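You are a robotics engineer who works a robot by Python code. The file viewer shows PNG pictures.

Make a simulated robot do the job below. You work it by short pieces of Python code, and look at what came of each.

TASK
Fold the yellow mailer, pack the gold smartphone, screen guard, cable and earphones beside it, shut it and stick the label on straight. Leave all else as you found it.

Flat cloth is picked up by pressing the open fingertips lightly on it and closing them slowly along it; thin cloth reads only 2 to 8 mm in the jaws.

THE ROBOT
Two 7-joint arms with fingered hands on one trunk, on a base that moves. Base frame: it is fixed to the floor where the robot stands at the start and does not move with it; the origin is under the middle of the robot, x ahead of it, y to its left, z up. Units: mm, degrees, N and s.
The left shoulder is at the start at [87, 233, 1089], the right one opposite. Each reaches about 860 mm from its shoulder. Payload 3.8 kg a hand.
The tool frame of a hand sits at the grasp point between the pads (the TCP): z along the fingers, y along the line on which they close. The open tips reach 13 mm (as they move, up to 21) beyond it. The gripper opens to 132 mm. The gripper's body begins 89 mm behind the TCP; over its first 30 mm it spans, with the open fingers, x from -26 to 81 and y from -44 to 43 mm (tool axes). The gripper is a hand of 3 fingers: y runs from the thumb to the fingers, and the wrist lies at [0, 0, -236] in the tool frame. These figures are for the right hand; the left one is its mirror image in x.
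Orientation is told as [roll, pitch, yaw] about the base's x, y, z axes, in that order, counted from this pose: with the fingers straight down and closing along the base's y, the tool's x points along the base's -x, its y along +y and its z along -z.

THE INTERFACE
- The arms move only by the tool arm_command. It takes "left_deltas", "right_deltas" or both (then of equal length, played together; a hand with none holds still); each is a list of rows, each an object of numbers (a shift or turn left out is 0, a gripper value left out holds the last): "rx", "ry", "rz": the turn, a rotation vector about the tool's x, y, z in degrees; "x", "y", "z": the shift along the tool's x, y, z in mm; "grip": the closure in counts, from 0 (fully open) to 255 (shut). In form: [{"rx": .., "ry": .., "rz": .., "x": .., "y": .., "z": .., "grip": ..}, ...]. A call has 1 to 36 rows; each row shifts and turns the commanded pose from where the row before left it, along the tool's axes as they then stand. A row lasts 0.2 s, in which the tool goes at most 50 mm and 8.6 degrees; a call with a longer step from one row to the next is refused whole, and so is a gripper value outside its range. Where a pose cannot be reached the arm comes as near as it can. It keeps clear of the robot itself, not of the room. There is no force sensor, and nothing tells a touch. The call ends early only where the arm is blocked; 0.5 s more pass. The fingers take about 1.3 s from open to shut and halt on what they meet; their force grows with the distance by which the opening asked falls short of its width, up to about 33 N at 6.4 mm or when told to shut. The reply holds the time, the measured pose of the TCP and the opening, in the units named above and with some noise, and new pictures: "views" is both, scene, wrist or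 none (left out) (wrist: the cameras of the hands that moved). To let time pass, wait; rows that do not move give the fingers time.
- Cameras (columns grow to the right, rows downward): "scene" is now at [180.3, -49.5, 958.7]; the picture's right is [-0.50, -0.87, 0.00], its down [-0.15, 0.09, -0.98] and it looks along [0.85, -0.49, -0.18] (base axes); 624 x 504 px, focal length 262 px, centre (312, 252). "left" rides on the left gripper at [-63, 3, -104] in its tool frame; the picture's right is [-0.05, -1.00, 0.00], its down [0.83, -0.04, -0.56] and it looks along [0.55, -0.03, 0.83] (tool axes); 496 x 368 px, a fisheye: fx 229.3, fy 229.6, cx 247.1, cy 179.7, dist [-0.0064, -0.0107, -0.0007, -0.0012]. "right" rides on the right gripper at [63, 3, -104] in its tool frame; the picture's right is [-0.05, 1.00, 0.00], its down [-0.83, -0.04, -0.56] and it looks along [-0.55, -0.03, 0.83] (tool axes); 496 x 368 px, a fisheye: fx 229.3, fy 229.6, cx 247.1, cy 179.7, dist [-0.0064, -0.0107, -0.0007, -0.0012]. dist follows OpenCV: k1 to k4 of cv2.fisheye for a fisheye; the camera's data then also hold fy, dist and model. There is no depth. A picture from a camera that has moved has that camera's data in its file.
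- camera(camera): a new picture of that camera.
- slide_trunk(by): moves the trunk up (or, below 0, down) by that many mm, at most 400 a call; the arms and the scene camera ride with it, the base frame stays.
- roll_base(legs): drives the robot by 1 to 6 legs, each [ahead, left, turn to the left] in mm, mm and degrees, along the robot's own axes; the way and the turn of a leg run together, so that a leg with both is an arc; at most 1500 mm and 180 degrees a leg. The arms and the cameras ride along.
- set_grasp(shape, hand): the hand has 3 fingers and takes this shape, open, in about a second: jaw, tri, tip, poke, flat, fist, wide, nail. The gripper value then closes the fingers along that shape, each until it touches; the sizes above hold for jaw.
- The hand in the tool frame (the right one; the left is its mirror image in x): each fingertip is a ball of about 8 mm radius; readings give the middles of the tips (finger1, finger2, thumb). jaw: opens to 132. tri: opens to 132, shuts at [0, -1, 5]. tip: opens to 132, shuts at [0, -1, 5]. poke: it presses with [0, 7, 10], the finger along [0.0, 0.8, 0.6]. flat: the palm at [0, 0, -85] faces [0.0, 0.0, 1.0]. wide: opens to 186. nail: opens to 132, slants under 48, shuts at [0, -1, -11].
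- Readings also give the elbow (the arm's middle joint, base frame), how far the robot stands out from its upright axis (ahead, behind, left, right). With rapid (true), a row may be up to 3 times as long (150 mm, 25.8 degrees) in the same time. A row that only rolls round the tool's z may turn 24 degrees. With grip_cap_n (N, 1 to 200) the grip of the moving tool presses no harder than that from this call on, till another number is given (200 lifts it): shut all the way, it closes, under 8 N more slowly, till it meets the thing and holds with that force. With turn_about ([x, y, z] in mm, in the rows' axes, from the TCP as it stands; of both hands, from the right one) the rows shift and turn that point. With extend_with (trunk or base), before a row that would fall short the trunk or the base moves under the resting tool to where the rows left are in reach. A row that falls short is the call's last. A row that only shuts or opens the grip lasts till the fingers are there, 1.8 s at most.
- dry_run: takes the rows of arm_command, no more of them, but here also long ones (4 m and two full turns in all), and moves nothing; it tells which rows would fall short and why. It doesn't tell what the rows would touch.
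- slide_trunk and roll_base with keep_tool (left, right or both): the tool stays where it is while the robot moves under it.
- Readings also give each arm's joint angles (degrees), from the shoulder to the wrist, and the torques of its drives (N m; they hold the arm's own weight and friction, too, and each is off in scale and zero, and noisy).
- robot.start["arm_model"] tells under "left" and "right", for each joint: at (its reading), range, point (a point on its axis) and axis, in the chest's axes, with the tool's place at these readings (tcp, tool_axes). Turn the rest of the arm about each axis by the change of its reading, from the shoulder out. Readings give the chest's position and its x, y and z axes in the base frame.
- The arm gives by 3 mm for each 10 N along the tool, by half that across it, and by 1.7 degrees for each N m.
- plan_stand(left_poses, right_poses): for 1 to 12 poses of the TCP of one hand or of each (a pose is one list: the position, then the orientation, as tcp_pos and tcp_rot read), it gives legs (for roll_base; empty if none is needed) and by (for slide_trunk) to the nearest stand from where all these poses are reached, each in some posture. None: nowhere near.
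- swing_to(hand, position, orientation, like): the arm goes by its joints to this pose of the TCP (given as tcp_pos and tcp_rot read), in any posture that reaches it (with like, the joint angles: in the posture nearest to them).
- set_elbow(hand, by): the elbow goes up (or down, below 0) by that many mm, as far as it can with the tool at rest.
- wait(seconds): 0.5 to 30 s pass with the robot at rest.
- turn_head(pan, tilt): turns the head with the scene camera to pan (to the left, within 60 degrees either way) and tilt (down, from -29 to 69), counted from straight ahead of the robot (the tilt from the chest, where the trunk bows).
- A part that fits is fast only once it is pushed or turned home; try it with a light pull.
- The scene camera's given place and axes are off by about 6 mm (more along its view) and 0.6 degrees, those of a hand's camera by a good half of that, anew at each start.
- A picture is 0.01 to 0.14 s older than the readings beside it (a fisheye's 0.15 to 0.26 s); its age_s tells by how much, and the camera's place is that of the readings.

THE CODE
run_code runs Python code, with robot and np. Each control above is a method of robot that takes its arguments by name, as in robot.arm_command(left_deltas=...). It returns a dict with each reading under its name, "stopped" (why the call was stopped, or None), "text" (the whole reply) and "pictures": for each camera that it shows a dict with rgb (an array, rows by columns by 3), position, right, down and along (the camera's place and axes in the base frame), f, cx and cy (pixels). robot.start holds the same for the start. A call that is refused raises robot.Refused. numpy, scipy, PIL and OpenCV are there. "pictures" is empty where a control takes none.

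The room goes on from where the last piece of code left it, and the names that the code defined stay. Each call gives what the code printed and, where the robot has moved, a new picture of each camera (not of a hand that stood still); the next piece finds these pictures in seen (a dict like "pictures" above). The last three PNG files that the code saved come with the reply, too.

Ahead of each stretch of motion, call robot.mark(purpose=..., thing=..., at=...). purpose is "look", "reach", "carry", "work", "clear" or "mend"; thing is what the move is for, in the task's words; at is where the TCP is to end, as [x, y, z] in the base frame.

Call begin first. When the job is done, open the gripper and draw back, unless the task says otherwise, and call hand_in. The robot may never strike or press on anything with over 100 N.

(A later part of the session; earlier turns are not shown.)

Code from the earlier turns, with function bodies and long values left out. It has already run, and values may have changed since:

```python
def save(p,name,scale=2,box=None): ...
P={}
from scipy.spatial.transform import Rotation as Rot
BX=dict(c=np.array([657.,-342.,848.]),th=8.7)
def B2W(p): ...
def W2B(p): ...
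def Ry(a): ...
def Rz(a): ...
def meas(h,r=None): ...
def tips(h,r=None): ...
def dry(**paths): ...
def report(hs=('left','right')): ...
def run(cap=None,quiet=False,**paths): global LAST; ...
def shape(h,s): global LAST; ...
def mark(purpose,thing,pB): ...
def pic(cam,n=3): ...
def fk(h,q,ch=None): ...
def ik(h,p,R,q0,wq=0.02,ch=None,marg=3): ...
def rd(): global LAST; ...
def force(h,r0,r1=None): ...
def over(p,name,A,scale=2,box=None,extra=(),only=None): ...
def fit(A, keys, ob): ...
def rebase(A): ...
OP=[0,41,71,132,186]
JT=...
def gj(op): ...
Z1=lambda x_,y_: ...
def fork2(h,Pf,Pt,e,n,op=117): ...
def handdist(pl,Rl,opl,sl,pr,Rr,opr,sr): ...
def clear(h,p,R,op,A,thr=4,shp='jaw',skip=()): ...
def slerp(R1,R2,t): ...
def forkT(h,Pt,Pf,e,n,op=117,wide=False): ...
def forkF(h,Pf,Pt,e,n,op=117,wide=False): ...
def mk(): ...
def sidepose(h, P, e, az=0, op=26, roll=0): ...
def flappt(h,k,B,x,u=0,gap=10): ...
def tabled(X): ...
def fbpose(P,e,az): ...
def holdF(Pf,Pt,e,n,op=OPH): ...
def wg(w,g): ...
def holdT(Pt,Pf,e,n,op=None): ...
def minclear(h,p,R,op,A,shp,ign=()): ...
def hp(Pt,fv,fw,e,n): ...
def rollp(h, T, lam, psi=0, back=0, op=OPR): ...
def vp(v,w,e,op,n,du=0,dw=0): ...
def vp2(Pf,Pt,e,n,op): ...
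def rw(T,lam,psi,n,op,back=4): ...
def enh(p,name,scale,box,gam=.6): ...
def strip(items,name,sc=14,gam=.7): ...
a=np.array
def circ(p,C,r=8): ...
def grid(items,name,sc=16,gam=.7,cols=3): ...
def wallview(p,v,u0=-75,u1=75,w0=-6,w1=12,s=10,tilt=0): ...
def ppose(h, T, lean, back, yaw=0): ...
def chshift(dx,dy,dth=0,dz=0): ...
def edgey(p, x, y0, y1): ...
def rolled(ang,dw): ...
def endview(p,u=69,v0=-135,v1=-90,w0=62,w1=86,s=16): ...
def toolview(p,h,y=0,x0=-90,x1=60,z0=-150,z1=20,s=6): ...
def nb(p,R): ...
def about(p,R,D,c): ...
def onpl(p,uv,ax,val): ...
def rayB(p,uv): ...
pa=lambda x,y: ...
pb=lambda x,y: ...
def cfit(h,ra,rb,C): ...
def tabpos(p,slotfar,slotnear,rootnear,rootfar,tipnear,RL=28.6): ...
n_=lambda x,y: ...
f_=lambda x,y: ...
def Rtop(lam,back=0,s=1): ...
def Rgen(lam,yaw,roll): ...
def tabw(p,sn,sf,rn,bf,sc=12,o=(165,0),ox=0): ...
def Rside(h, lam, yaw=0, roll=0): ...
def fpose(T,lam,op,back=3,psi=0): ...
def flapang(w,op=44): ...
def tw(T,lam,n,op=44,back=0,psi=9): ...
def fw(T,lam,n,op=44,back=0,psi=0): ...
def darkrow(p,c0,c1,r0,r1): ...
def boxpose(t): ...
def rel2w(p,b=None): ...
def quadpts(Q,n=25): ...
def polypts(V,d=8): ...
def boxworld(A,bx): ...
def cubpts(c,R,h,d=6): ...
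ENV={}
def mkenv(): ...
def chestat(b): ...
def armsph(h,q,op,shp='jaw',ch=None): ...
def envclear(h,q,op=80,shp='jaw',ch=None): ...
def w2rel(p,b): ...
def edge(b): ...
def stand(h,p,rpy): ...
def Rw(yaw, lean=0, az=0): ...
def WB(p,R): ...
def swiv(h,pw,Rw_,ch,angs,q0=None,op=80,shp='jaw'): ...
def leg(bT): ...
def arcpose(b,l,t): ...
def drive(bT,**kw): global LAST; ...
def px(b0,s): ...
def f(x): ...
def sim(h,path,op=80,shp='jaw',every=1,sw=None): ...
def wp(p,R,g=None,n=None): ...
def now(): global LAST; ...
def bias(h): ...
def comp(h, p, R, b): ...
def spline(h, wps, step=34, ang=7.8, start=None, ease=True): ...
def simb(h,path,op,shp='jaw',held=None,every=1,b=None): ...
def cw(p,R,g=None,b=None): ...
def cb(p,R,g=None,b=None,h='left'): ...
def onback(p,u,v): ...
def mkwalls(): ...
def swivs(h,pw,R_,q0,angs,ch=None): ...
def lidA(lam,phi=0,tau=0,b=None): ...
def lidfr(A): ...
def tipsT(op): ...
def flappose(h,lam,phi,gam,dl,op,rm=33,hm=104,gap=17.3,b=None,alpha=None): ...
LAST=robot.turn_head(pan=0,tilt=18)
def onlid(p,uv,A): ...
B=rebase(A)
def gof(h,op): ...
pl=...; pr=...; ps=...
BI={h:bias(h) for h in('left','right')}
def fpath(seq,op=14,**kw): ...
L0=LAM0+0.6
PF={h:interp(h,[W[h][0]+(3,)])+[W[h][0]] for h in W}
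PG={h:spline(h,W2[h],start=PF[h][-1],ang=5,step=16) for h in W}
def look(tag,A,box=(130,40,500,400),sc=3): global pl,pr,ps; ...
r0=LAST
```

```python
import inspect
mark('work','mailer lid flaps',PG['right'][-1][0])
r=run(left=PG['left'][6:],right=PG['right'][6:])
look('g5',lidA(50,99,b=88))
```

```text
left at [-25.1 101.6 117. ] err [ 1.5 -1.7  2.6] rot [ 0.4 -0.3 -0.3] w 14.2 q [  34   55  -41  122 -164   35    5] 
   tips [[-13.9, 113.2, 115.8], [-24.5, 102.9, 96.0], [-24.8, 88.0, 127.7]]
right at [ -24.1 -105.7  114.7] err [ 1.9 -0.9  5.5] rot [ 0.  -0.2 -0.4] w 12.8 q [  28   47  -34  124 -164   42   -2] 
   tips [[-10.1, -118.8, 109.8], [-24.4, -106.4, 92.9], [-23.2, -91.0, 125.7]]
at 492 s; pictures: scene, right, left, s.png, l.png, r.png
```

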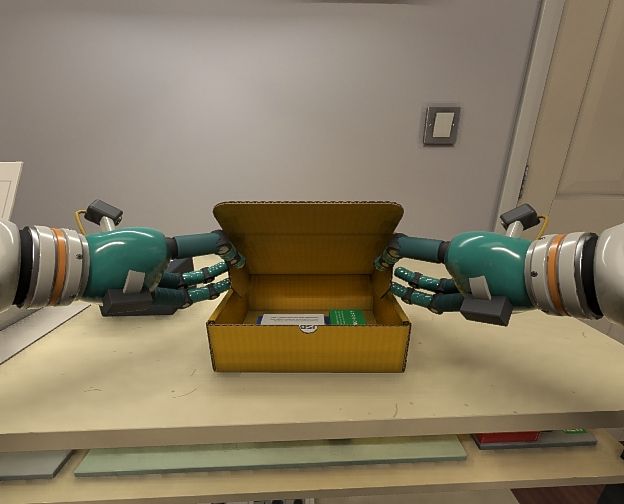

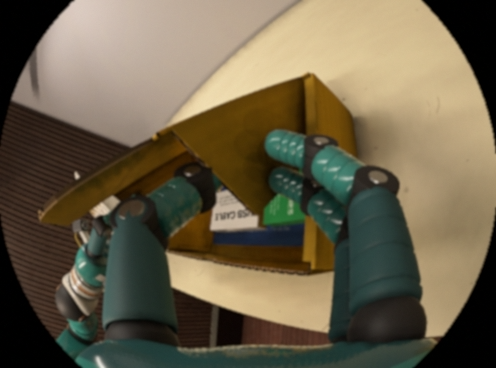

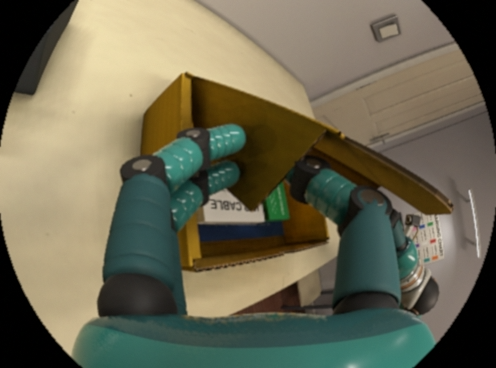

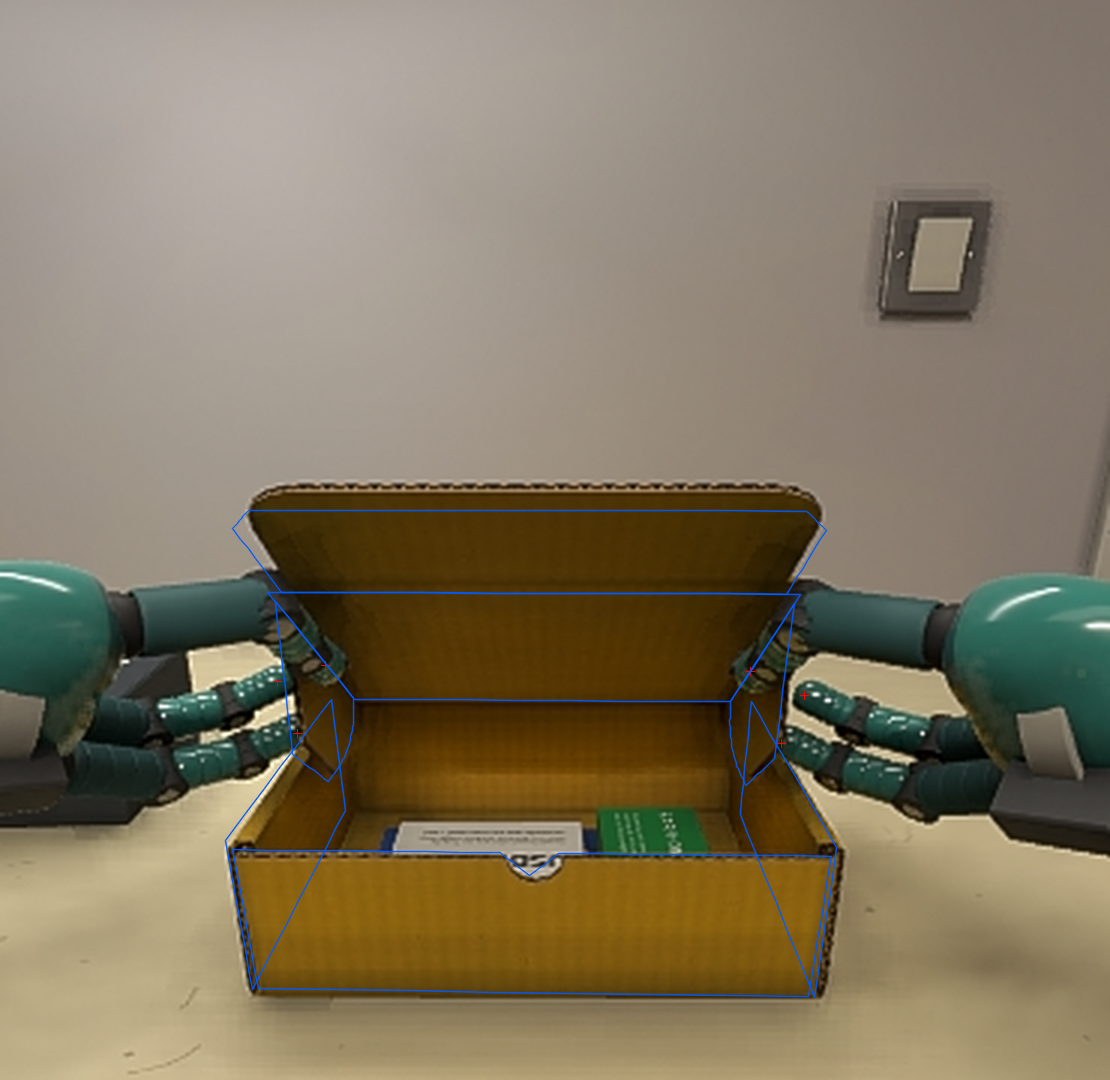

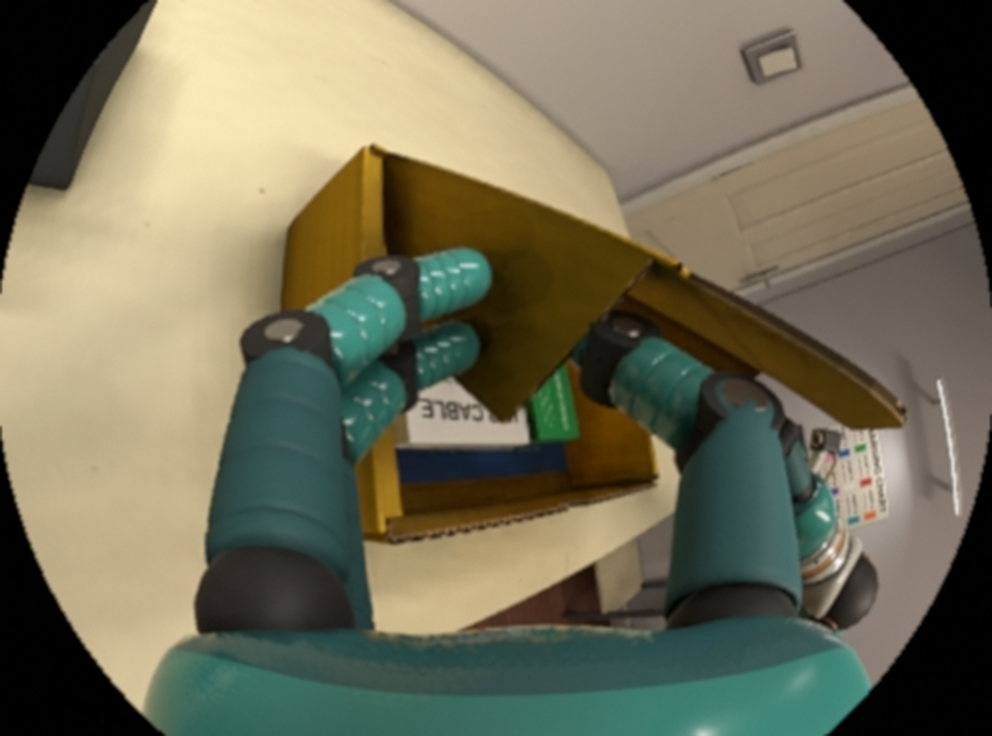

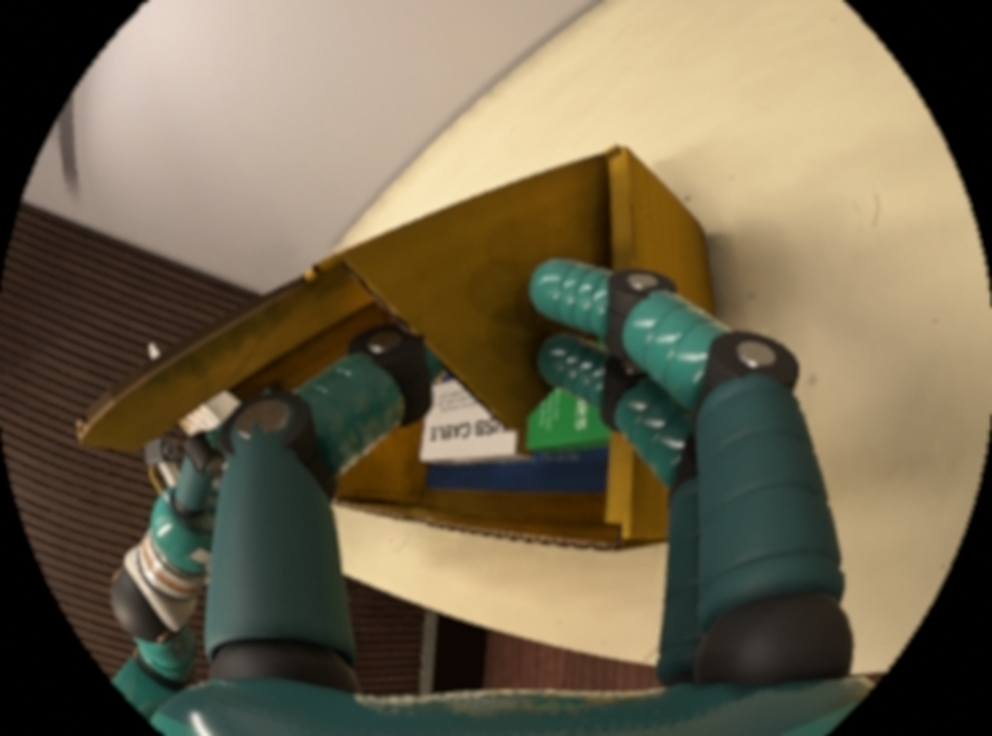

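```python
for h in('left','right'):
    p,R=meas(h);print(h,p,'\n',R.round(2))
    O,aa,bb=lidfr(lidA(50,b=88));print([(round((x-O)@aa),round((x-O)@bb),round(x[1])) for x in tips(h)])
print([ (j['range'],np.round(j['axis'],2)) for j in robot.start['arm_model']['right']['joints']] if 'joints' in robot.start['arm_model']['right'] else robot.start['arm_model']['right'])
```

```text
left [-25.1 101.6 117. ] 
 [[-0.6  0.2  0.8]
 [-0.5  0.7 -0.5]
 [-0.6 -0.7 -0.3]]
[(96, 23, 113), (91, 45, 103), (112, 21, 88)]
right [ -24.1 -105.7  114.7] 
 [[ 0.6  0.1  0.8]
 [-0.5 -0.7  0.5]
 [ 0.6 -0.7 -0.3]]
[(89, 25, -119), (89, 47, -106), (109, 21, -91)]
{'at': [-15.81, 97.36, 72.11, 124.23, -65.42, 109.19, 131.7], 'range': [[-66.0, 170.0], [-23.0, 147.0], [-147.0, 147.0], [2.0, 144.0], [-164.0, 164.0], [-115.0, 115.0], [-172.0, 172.0]], 'point': [[20.0, -173.9, 0.0], [14.4, -242.7, 0.7], [9.9, -338.4, 13.7], [15.8, -559.3, 68.6], [69.7, -522.2, 143.8], [167.2, -395.0, 267.4], [191.9, -395.0, 218.3]], 'axis': [[0.0, -0.9553, 0.2955], [-0.9622, 0.0805, 0.2603], [-0.0465, -0.9899, 0.1343], [-0.8332, 0.1126, 0.5414], [0.4818, 0.6285, 0.6106], [-0.5935, 0.7467, -0.3004], [0.4506, -0.001, -0.8927]], 'slides': [False, False, False, False, False, False, False], 'tcp': [273.7, -395.2, 56.4], 'tool_axes': [[-0.8927, 0.0002, -0.4506], [0.0006, 1.0, -0.0008], [0.4506, -0.001, -0.8927]]}
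at 492 s; pictures: none, as the robot has not moved
```

```python
print(list(ENV))
def Rclamp(lean,yaw=0,pitch=0):
    z=a([0,-np.sin(np.radians(lean)),-np.cos(np.radians(lean))]);y=a([1.,0,0]);R=np.stack([np.cross(y,z),y,z],1)
    return Rz(yaw)@Ry(pitch)@R
q0=np.array(LAST['left_joint angles']);pL,RL=meas('left')
for lean,yaw in((50,0),(55,0),(55,8),(60,8),(50,12)):
    R=Rclamp(lean,yaw);p=a([0,94,40.]);q=q0
    for k in np.linspace(0,1,10)[1:]:
        q,e=ik('left',pL*(1-k)+p*k+a([0,60,40])*np.sin(np.pi*k),slerp(RL,R,k),q)
    print(lean,yaw,q.round().astype(int),round(e,1),envclear('left',q,146,'wide'),'el',B2W(fk('left',q)[2][3]).round())
    print('   ',clear('left',p,R,146,lidA(35,89,b=87),thr=15,shp='wide'))
```

```text
['card', 'disp', 'box', 'wall']
50 0 [  99   43 -131   67 -161  -50  -27] 0.0 {'card': (70, 'wrist'), 'disp': (32, 'block'), 'box': (-10, 'fcL1'), 'wall': (310, 'fbtip')} el [ 356.  102. 1230.]
    {'thtip:f': -3, 'thL0:f': -8, 'thL1:f': -11, 'thL2:f': 14, 'fctip:b': -3, 'fcL0:b': -8, 'fcL1:b': -11, 'fcL2:b': 11, 'fbtip:b': -2, 'fbL0:b': -7, 'fbL1:b': -6, 'fctip:lid': 15, 'fcL0:lid': 4, 'fcL1:lid': -5, 'fcL2:lid': 9, 'cam:lid': 14, 'thtip:efL': 13, 'thL0:efL': -1, 'thL1:efL': -9, 'thL2:efL': 7, 'fcL0:ebL': 7, 'fcL1:ebL': -9, 'fcL2:ebL': 5, 'fbtip:ebL': 6, 'fbL0:ebL': -6, 'fbL1:ebL': -6, 'fbL2:ebL': 15, 'fcL0:oL': 12, 'fcL1:oL': -7, 'fcL2:oL': 0, 'fbtip:oL': 10, 'fbL0:oL': -3, 'fbL1:oL': -7, 'fbL2:oL': 10, 'thL0:oL': 4, 'thL1:oL': -9, 'thL2:oL': 2, 'fcL0:sL': 12, 'fcL1:sL': -11, 'fcL2:sL': 0, 'fbL1:sL': 11, 'fbL2:sL': 13, 'thL1:sL': -1, 'thL2:sL': 3, 'fcL0:iL': 5, 'fcL1:iL': -7, 'fcL2:iL': 7, 'fbtip:iL': 7, 'fbL0:iL': 1, 'fbL1:iL': 2, 'thtip:iL': 11, 'thL0:iL': 0, 'thL1:iL': -3, 'thL2:iL': 12, 'fcL0:dL': 7, 'fcL1:dL': -8, 'fcL2:dL': 7, 'cam:dL':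 12}
55 0 [  95   45 -126   64 -161  -53  -29] 0.0 {'card': (57, 'wrist'), 'disp': (25, 'block'), 'box': (-10, 'fcL1'), 'wall': (310, 'fbtip')} el [ 352.  114. 1210.]
    {'thtip:f': -3, 'thL0:f': -8, 'thL1:f': -11, 'fctip:b': -3, 'fcL0:b': -8, 'fcL1:b': -11, 'fcL2:b': 12, 'fbtip:b': -2, 'fbL0:b': -7, 'fbL1:b': -5, 'fctip:lid': 14, 'fcL0:lid': 4, 'fcL1:lid': -3, 'fcL2:lid': 13, 'thtip:efL': 13, 'thL0:efL': -1, 'thL1:efL': -8, 'thL2:efL': 10, 'fcL0:ebL': 5, 'fcL1:ebL': -8, 'fcL2:ebL': 6, 'fbtip:ebL': 7, 'fbL0:ebL': -6, 'fbL1:ebL': -6, 'fcL0:oL': 10, 'fcL1:oL': -10, 'fcL2:oL': 1, 'fbtip:oL': 10, 'fbL0:oL': -3, 'fbL1:oL': -7, 'fbL2:oL': 13, 'thL0:oL': 3, 'thL1:oL': -11, 'thL2:oL': 5, 'fcL0:sL': 11, 'fcL1:sL': -9, 'fcL2:sL': 1, 'fbL1:sL': 14, 'thL1:sL': 2, 'thL2:sL': 6, 'fcL0:iL': 4, 'fcL1:iL': -7, 'fcL2:iL': 9, 'fbtip:iL': 7, 'fbL0:iL': 1, 'fbL1:iL': 2, 'thtip:iL': 11, 'thL0:iL': 0, 'thL1:iL': -2, 'thL2:iL': 15, 'fcL0:dL': 6, 'fcL1:dL': -5, 'fcL2:dL': 11}
55 8 [  94   50 -123   74 -161  -41  -27] 0.0 {'card': (61, 'wrist'), 'disp': (38, 'block'), 'box': (-8, 'thL1'), 'wall': (310, 'fctip')} el [ 339.  137. 1218.]
    {'thtip:f': -4, 'thL0:f': -7, 'thL1:f': -10, 'thL2:f': 6, 'fctip:b': -3, 'fcL0:b': -9, 'fcL1:b': -8, 'fbtip:b': -3, 'fbL0:b': -5, 'fbL1:b': 5, 'fctip:lid': 14, 'fcL0:lid': 4, 'fcL1:lid': 3, 'thL0:efL': 10, 'thL1:efL': -12, 'thL2:efL': 1, 'fctip:ebL': 9, 'fcL0:ebL': -5, 'fcL1:ebL': -10, 'fcL2:ebL': 13, 'fbtip:ebL': -2, 'fbL0:ebL': -5, 'fbL1:ebL': 4, 'fctip:oL': 13, 'fcL0:oL': 0, 'fcL1:oL': -9, 'fcL2:oL': 8, 'fbtip:oL': 0, 'fbL0:oL': -5, 'fbL1:oL': 0, 'thL0:oL': 14, 'thL1:oL': -10, 'thL2:oL': -4, 'fcL0:sL': 7, 'fcL1:sL': -4, 'fcL2:sL': 8, 'thL1:sL': -4, 'thL2:sL': -2, 'fctip:iL': 8, 'fcL0:iL': -2, 'fcL1:iL': -3, 'fbtip:iL': 4, 'fbL0:iL': 4, 'fbL1:iL': 10, 'thL0:iL':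 7, 'thL1:iL': -5, 'thL2:iL': 6, 'fcL0:dL': 4, 'fcL1:dL': 2}
60 8 [  89   51 -117   72 -161  -44  -30] 0.0 {'card': (49, 'wrist'), 'disp': (29, 'wrist'), 'box': (-8, 'thL1'), 'wall': (310, 'fctip')} el [ 332.  148. 1196.]
    {'thtip:f': -4, 'thL0:f': -7, 'thL1:f': -10, 'thL2:f': 8, 'fctip:b': -3, 'fcL0:b': -10, 'fcL1:b': -7, 'fbtip:b': -3, 'fbL0:b': -5, 'fbL1:b': 5, 'fctip:lid': 14, 'fcL0:lid': 5, 'fcL1:lid': 5, 'thL0:efL': 9, 'thL1:efL': -10, 'thL2:efL': 3, 'fctip:ebL': 8, 'fcL0:ebL': -7, 'fcL1:ebL': -8, 'fbtip:ebL': -1, 'fbL0:ebL': -5, 'fbL1:ebL': 4, 'fctip:oL': 12, 'fcL0:oL': -2, 'fcL1:oL': -9, 'fcL2:oL': 10, 'fbtip:oL': 1, 'fbL0:oL': -5, 'fbL1:oL': 0, 'thL0:oL': 13, 'thL1:oL': -9, 'thL2:oL': -1, 'fcL0:sL': 8, 'fcL1:sL': -1, 'fcL2:sL': 11, 'thL1:sL': 0, 'thL2:sL': 2, 'fctip:iL': 8, 'fcL0:iL': -2, 'fcL1:iL': -1, 'fbtip:iL': 4, 'fbL0:iL': 4, 'fbL1:iL': 10, 'thL0:iL': 7, 'thL1:iL': -4, 'thL2:iL': 9, 'fcL0:dL': 5, 'fcL1:dL': 4}
50 12 [  99   50 -127   80 -161  -33  -23] 0.0 {'card': (80, 'wrist'), 'disp': (50, 'block'), 'box': (-8, 'thL2'), 'wall': (310, 'fctip')} el [ 339.  132. 1241.]
    {'thtip:f': -5, 'thL0:f': -8, 'thL1:f': -10, 'thL2:f': 0, 'fctip:b': -3, 'fcL0:b': -10, 'fcL1:b': -5, 'fbtip:b': -3, 'fbL0:b': 0, 'fbL1:b': 10, 'fctip:lid': 15, 'fcL0:lid': 6, 'fcL1:lid': 5, 'thL1:efL': -12, 'thL2:efL': -5, 'fctip:ebL': 4, 'fcL0:ebL': -9, 'fcL1:ebL': -7, 'fcL2:ebL': 15, 'fbtip:ebL': -3, 'fbL0:ebL': 0, 'fbL1:ebL': 8, 'fctip:oL': 9, 'fcL0:oL': -4, 'fcL1:oL': -10, 'fcL2:oL': 9, 'fbtip:oL': -3, 'fbL0:oL': -3, 'fbL1:oL': 5, 'thL1:oL': -7, 'thL2:oL': -11, 'fcL0:sL': 6, 'fcL1:sL': -4, 'fcL2:sL': 10, 'thL1:sL': -7, 'thL2:sL': -10, 'fctip:iL': 5, 'fcL0:iL': -2, 'fcL1:iL': -1, 'fbtip:iL': 6, 'fbL0:iL': 7, 'fbL1:iL': 14, 'thL0:iL': 12, 'thL1:iL': -7, 'thL2:iL': -2, 'fcL0:dL': 5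, 'fcL1:dL': 3, 'cam:dL': 11}
at 492 s; pictures: none, as the robot has not moved
```

```python
print(OP,JT[-1],JT[-2]); print(LAST.keys())
def RclampR(lean,yaw=0,flip=False,pitch=0):
    z=a([0,np.sin(np.radians(lean)),-np.cos(np.radians(lean))]);y=a([-1. if flip else 1.,0,0]);R=np.stack([np.cross(y,z),y,z],1)
    return Rz(-yaw)@Ry(pitch)@R
q0=np.array(LAST['right_joint angles']);pR,RR=meas('right')
print('shoulder',fk('right',q0)[2][1].round(),'scene cam',W2B(P['g5s']['position']).round())
for flip in(False,True):
  for lean,yaw in((45,8),(55,8),(70,8),(85,8)):
    R=RclampR(lean,yaw,flip);p=a([0,-101,42.]);q=q0
    for k in np.linspace(0,1,12)[1:]:
        q,e=ik('right',pR*(1-k)+p*k+a([0,-60,40])*np.sin(np.pi*k),slerp(RR,R,k),q)
    c=clear('right',p,R,132,lidA(35,89,b=87),thr=25,shp='wide')
    print(flip,lean,yaw,round(np.degrees(Rot.from_matrix(RR.T@R).magnitude())),q.round().astype(int),round(e,1),'el',fk('right',q)[2][3].round(),{k:v for k,v in c.items() if k[:2] not in('th','fc','fb') or 'table' in k})
```

```text
[0, 41, 71, 132, 186] [[102. -13.]
 [ 88. -35.]
 [ 65. -61.]] [[ 74.   5.]
 [ 72. -17.]
 [ 59. -49.]]
dict_keys(['stopped', 'text', 't', 'left_tcp_pos', 'left_tcp_rot', 'left_width', 'left_shape', 'left_fingertips', 'left_joint angles', 'left_joint torques', 'left_elbow', 'right_tcp_pos', 'right_tcp_rot', 'right_width', 'right_shape', 'right_fingertips', 'right_joint angles', 'right_joint torques', 'right_elbow', "left joints allow a turn about the tool's z of", "right joints allow a turn about the tool's z of", 'trunk travel left (down, up)', 'robot x, y, heading', 'stands out', 'chest position', 'chest axes', 'head pan, tilt', 'pictures'])
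shoulder [-527. -256.  333.] scene cam [-334.  -13.  240.]
False 45 8 89 [ 105   47 -133   80 -161  -34  -21] 0.0 el [-218. -364.  414.] {'cam:lid': 10, 'cam:tuck': 19, 'cam:dR': 8, 'fbtip:table': 22}
False 55 8 85 [  95   52 -122   78 -161  -37  -27] 0.0 el [-228. -398.  373.] {'fbtip:table': 21, 'fbL0:table': 25}
False 70 8 80 [  79   54 -105   72 -161  -46  -35] 0.0 el [-245. -425.  304.] {'fbtip:table': 21, 'fbL0:table': 23}
False 85 8 77 [  65   49  -90   61 -161  -59  -39] 0.0 el [-261. -420.  236.] {'fbtip:table': 22, 'fbL0:table': 22, 'fbL1:table': 22, 'fbL2:table': 23, 'wrist:table': 11, 'block:table': 4}
True 45 8 110 [ 48  35 -24  80 -97  76  37] 0.0 el [-290. -389.  154.] {'fctip:table': 22}
True 55 8 113 [ 45  37 -25  77 -86  69  29] 0.0 el [-304. -402.  147.] {'fctip:table': 21, 'fcL0:table': 25}
True 70 8 119 [ 41  36 -25  71 -68  65  12] 0.0 el [-318. -404.  133.] {'fctip:table': 21, 'fcL0:table': 23, 'cam:table': 0}
True 85 8 125 [ 40  32 -24  60 -51  68  -5] 0.0 el [-322. -385.  117.] {'fctip:table': 22, 'fcL0:table': 22, 'fcL1:table': 22, 'fcL2:table': 23, 'wrist:table': 11, 'cam:table': -33}
at 492 s; pictures: none, as the robot has not moved
```

```python
A50=lidA(50,90,b=88);O,aa,bb=lidfr(A50)
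Rc=RclampR(55,5,True);pc=a([-0.5,-102,43.]);pre=pc-62*Rc[:,2]
pR,RR=meas('right');bR=BI['right']
W=[(pR+26*aa+7*bb+a([0,-4,0]),RR,gj(20)),(pR+52*aa+16*bb+a([0,-34,0]),slerp(RR,Rc,.05),gj(22)),(a([-55,-185,128.]),slerp(RR,Rc,.45),gj(60)),(pre,Rc,gj(132))]
path=spline('right',[cb(*w,bR,'right') for w in W],step=26)
for i,(p,R,g) in enumerate(path):
    op=132*(1-g/255);print(i,(p+bR[0]).round(),round(op),clear('right',p+bR[0],bR[1]@R,op,A50,thr=5))
simb('right',path,60,every=4,b=bR);dry(right=path)
for k in (62,40,20,0): print(k,clear('right',pc-k*Rc[:,2],Rc,186,A50,thr=10,shp='wide'))
```

```text
0 [ -38. -106.  121.] 20 {'fbtip:dR': -6, 'fbL0:dR': 0}
1 [ -60. -118.  130.] 22 {}
2 [ -74. -139.  136.] 22 {}
3 [ -73. -151.  136.] 60 {}
4 [ -71. -163.  135.] 60 {}
5 [ -67. -172.  133.] 60 {}
6 [ -63. -180.  132.] 60 {}
7 [ -58. -184.  130.] 60 {}
8 [ -54. -185.  127.] 132 {}
9 [ -49. -185.  124.] 132 {}
10 [ -43. -184.  120.] 132 {}
11 [ -37. -182.  114.] 132 {}
12 [ -31. -178.  107.] 132 {}
13 [ -24. -173.  100.] 132 {}
14 [ -17. -167.   92.] 132 {}
15 [  -9. -158.   83.] 132 {}
16 [  -5. -153.   79.] 132 {}
0 [ 571 -328  971] [  25   44  -29  126 -161   45   -8] 0.0 el [ 232 -701  961] {'card': (466, 'thtip'), 'disp': (325, 'thtip'), 'box': (5, 'fbtip'), 'wall': (427, 'fctip')} 
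4 [ 542 -386  984] [  22   55  -19  132 -138   53    2] 0.0 el [ 216 -750 1003] {'card': (529, 'thtip'), 'disp': (392, 'thtip'), 'box': (54, 'fbtip'), 'wall': (467, 'thtip')} 
8 [ 560 -407  977] [  30   56  -15  119 -109   62   11] 0.0 el [ 249 -747 1025] {'card': (558, 'thtip'), 'disp': (411, 'thtip'), 'box': (65, 'fbtip'), 'wall': (436, 'thtip')} 
12 [ 583 -399  957] [ 38  50 -16  99 -92  72  19] 0.0 el [ 289 -713 1021] {'card': (555, 'fbtip'), 'disp': (403, 'thtip'), 'box': (48, 'fbtip'), 'wall': (397, 'thL1')} 
16 [ 607 -372  928] [ 45  41 -19  77 -82  79  26] 0.0 el [ 325 -662 1013] {'card': (524, 'fbtip'), 'disp': (376, 'fbtip'), 'box': (17, 'fbtip'), 'wall': (358, 'thL2')} 
every row is in reach
right fingertips at the last pose, as now bent (base frame): [[593.0, -375.0, 916.0], [591.0, -361.0, 935.0], [626.0, -369.0, 925.0]]
62 {}
40 {}
20 {}
0 {'fbL0:f': 6, 'fbL1:f': 1, 'fbL0:efR': 8, 'fbL1:efR': 2, 'fbL1:oR': 3, 'fbL1:sR': 5}
at 492 s; pictures: scene
```

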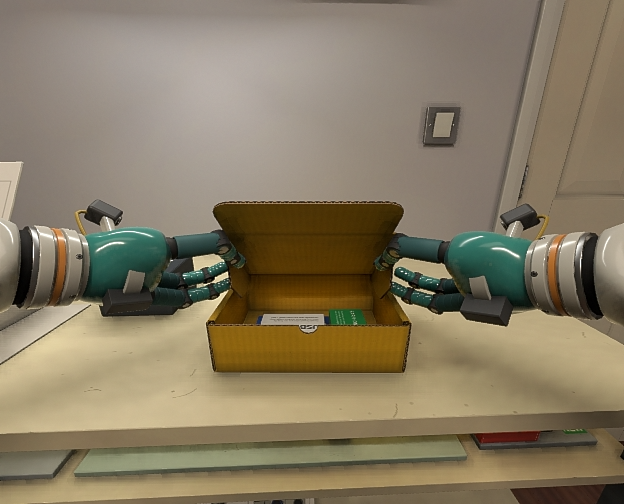

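```python
Rc=RclampR(58,1.5,True);pc=a([-1.5,-104.5,44.]);pre=pc-55*Rc[:,2]
W=[(pR+26*aa+7*bb+a([0,-6,0]),RR,gj(20)),(pR+52*aa+16*bb+a([0,-34,0]),slerp(RR,Rc,.05),gj(22)),(a([-55,-185,128.]),slerp(RR,Rc,.45),gj(70)),(pre,Rc,gj(132))]
path=spline('right',[cb(*w,bR,'right') for w in W],step=26)
print(min([min(list(clear('right',p+bR[0],bR[1]@R,132*(1-g/255),A50,thr=20).values())+[20]) for p,R,g in path[1:]]))
mark('reach','mailer (to steady it)',pc)
r=run(right=path,quiet=True);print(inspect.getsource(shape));shape('wide','right') if 'hand' not in inspect.signature(shape).parameters or True and list(inspect.signature(shape).parameters)[0] not in('h','hand') else shape('right','wide')
report();look('h1',A50)
```

```text
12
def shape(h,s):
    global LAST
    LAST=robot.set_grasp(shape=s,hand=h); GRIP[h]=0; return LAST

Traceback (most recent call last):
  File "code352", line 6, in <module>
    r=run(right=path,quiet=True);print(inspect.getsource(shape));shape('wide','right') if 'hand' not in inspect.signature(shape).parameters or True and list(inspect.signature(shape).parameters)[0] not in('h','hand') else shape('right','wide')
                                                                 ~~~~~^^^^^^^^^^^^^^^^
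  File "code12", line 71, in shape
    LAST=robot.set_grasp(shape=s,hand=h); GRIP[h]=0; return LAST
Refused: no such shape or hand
at 496 s; pictures: scene, right
```

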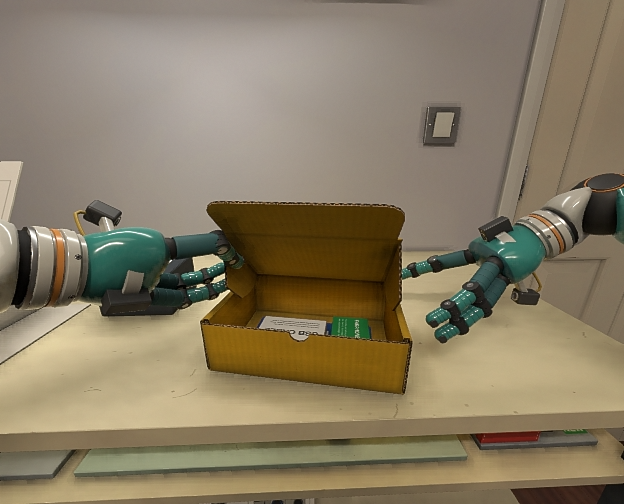

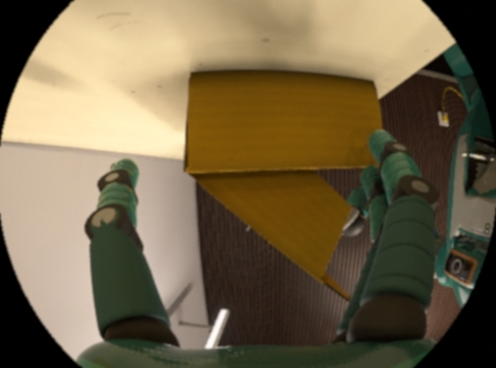

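```python
rd(); report(); look('h1',A50)
```

```text
left at [-25.5 104.7 116.3] err [1.  1.4 1.9] rot [ 0.2 -0.2 -0.2] w 14.4 q [  34   55  -41  122 -164   35    6] 
   tips [[-13.1, 117.3, 113.0], [-26.8, 106.2, 96.8], [-24.7, 91.2, 126.2]]
right at [  -1.  -152.6   72.9] err [ 2.7 -1.3  5.8] rot [-0.  -0.5  0.2] w 131.7 q [ 47  41 -21  71 -76  80  18] 
   tips [[-75.4, -152.3, 59.6], [-75.0, -139.9, 80.3], [75.5, -151.6, 70.8]]
at 496 s; pictures: scene, s.png, l.png, r.png
```

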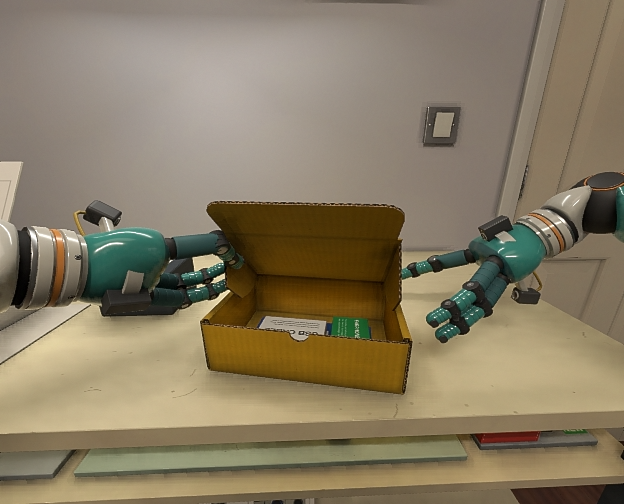

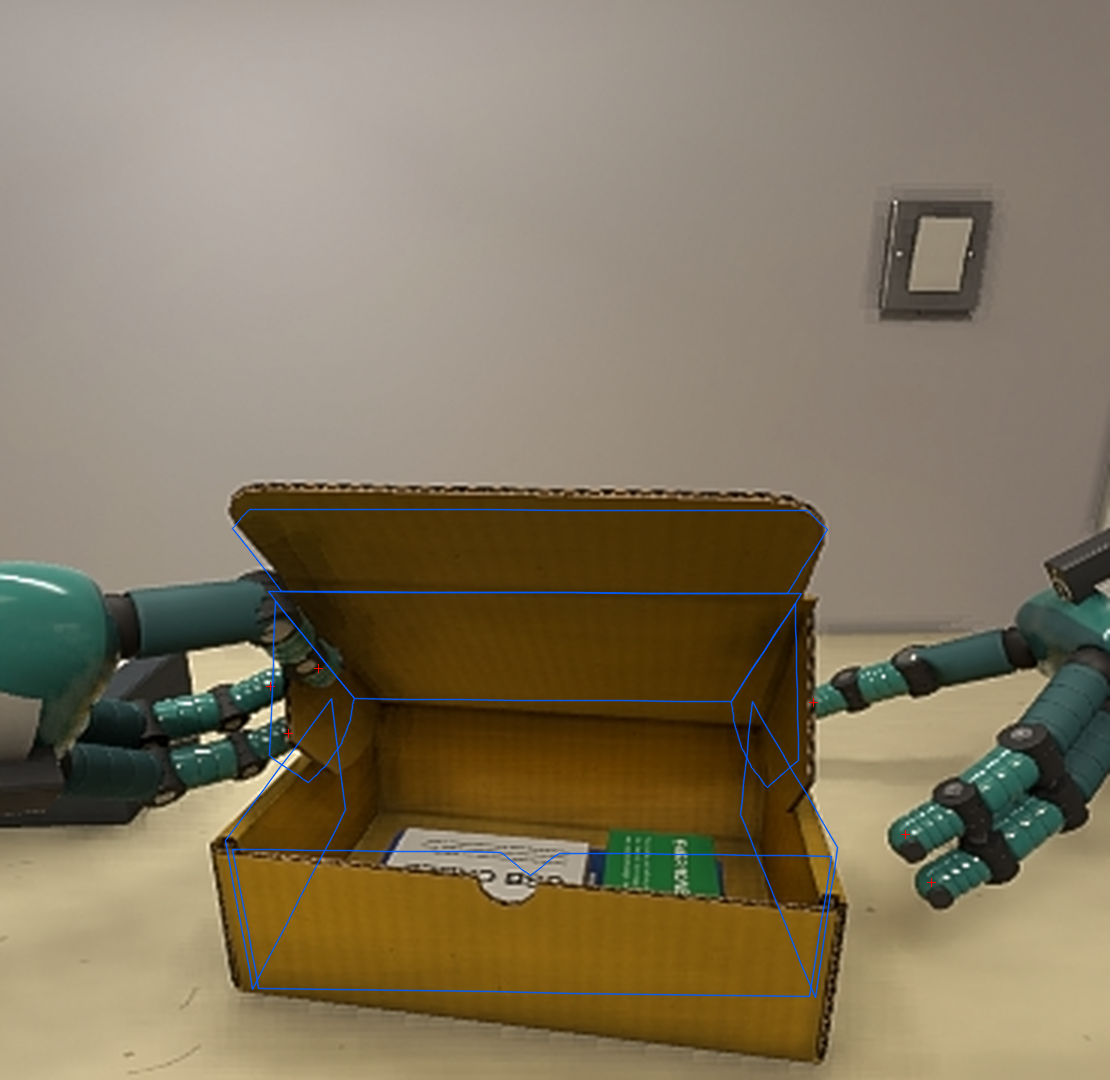

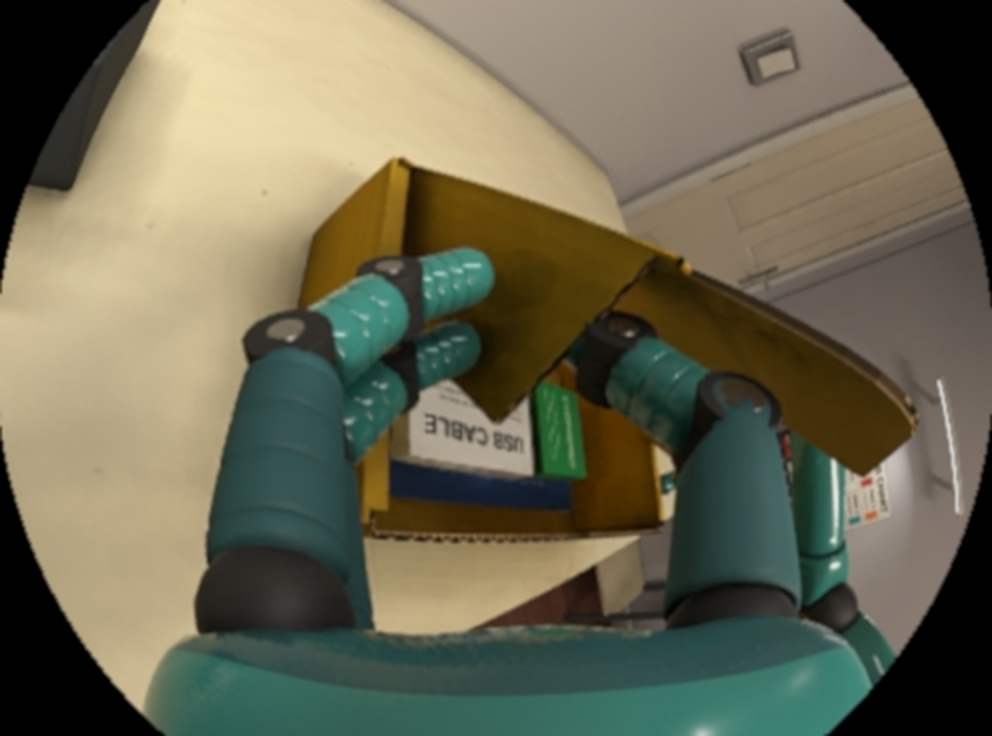

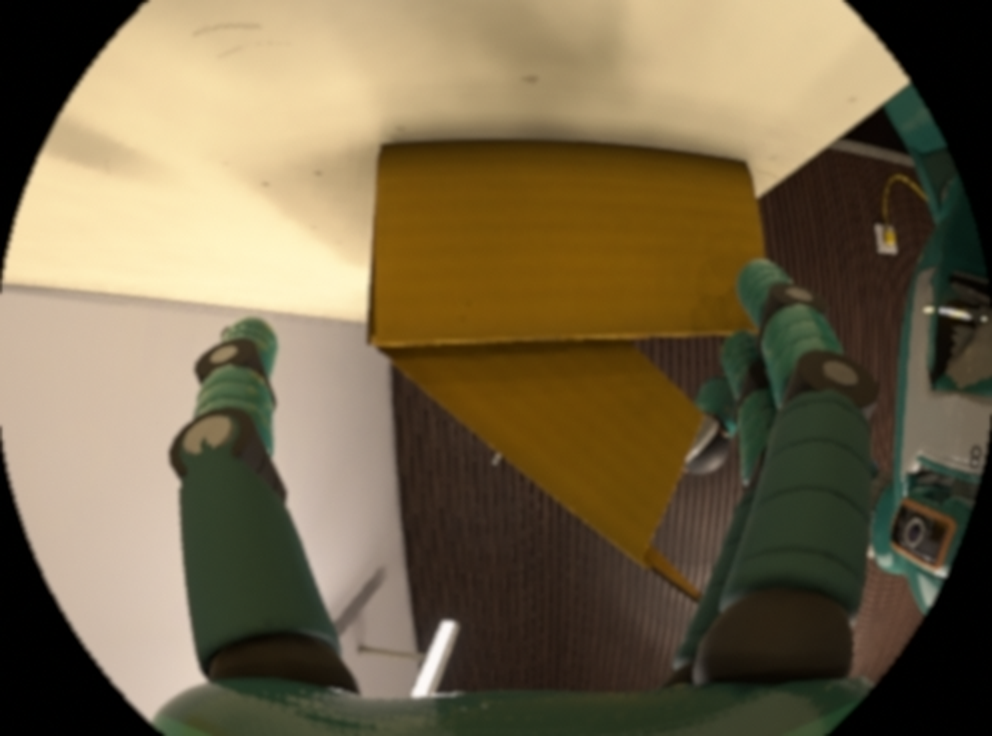

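```python
s3=px((130,40),3);h2=px((0,0),2)
ob0=[(P['g5s'],'base',(-73,116),s3(252,993)),(P['g5s'],'base',(-73,-116),s3(822,995)),(P['g5s'],'f',(70,116),s3(843,851)),(P['g5s'],'f',(70,-116),s3(230,853))]
A0=fit(A50,['u','v','th','f'],ob0)
ob=[(ps,'base',(-73,116),s3(238,988)),(ps,'base',(-73,-116),s3(822,1060)),(ps,'f',(70,116),s3(846,905)),(ps,'f',(70,-116),s3(213,840))]
A1=fit(A50,['u','v','th','f'],ob)
ob2=[(pr,'base',(72,-117),h2(381,146)),(pr,'base',(-72,-117),h2(746,160)),(pr,'oR',(71,72),h2(372,343))]
A2=fit(A1,['u','v','th'],ob2)
A3=fit(A1,['u','v','th'],ob+ob2)
over(ps,'s.png',A3,3,(130,40,500,400));over(pr,'r.png',A3,2);over(pl,'l.png',A3,2)
```

```text
{'u': 0.1, 'v': -1.1, 'th': 1.2, 'f': 85.8} res [ 0.8  0.6 -0.5 -0.   0.   0.3 -0.2 -0.4]
{'u': -15.4, 'v': -3.8, 'th': -8.0, 'f': 86.9} res [ 0.4 -0.1 -0.1  0.4 -0.5 -0.3  0.3  1.2]
{'u': -11.3, 'v': -6.9, 'th': -9.3} res [-4.5  0.2  0.7  2.9  0.6  7.2]
{'u': -14.9, 'v': -4.0, 'th': -7.9} res [ 0.7 -0.3 -0.  -0.2 -0.4 -0.7  0.7  1.1 -2.1  2.5  1.3  3.3  3.3  7. ]
at 496 s; pictures: s.png, r.png, l.png
```

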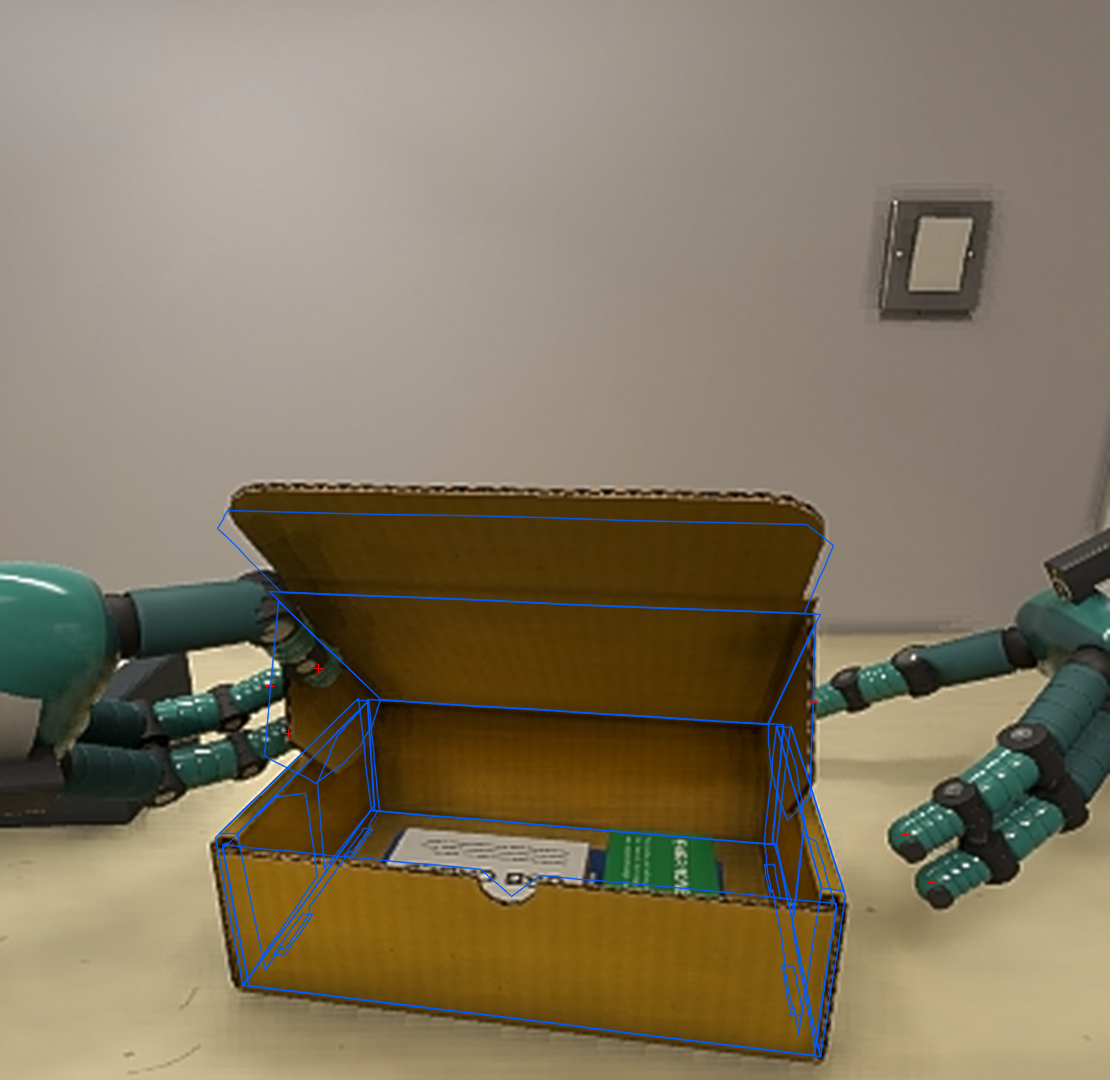

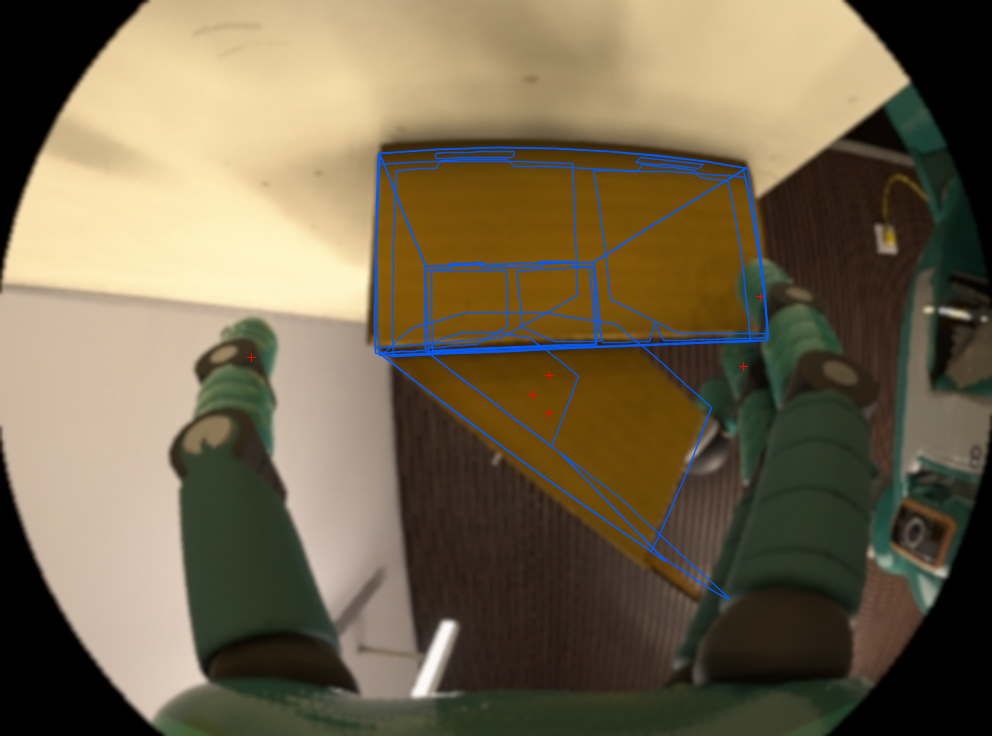

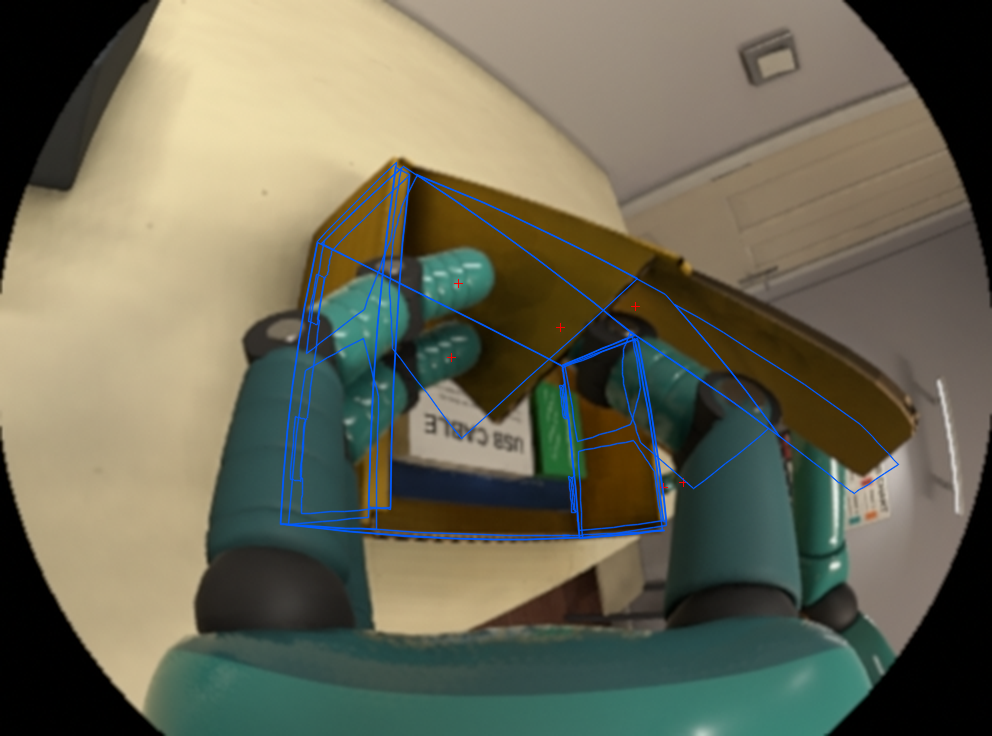

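```python
A3['lid']=47.5+90-A3['b'];A3['u']=-14.5;A3['v']=-4;A3['th']=-8.2
A=rebase(A3);B.update(f=A['f'],b=88);print(BX)
shape('right','wide');bR=bias('right');print(meas('right')[0],bR[0])
Rc=RclampR(58,0,True);pc=a([-0.5,-103.5,44.])
W=[(pc-36*Rc[:,2],Rc,0),(pc,Rc,0)]
path=spline('right',[cb(*w,bR,'right') for w in W],step=16)
print([clear('right',p+bR[0],bR[1]@R,186,A,thr=9,shp='wide') for p,R,g in path])
mark('reach','mailer (to steady it)',pc)
r=run(right=path);look('h2',A)
```

```text
{'c': array([ 587.1, -224.1,  849.3]), 'th': np.float64(-4.282860344036908)}
[  34.6 -145.3   72.8] [ 2.9 -1.1  5.7]
[{}, {}, {}, {}, {'fbL0:f': 8, 'fbL1:f': 7, 'fbL0:efR': 9, 'fbL1:efR': 8, 'fbL1:oR': 7}]
right at [  -1.8 -103.9   44.3] err [ 1.6 -1.5  6. ] rot [ 0.  -0.6  0.1] w 185.3 q [ 38  40 -24  86 -84  66  30] 
   tips [[-103.7, -120.9, 41.1], [-103.6, -107.5, 61.0], [99.4, -117.8, 52.6]]
at 499 s; pictures: scene, right, s.png, l.png, r.png
```

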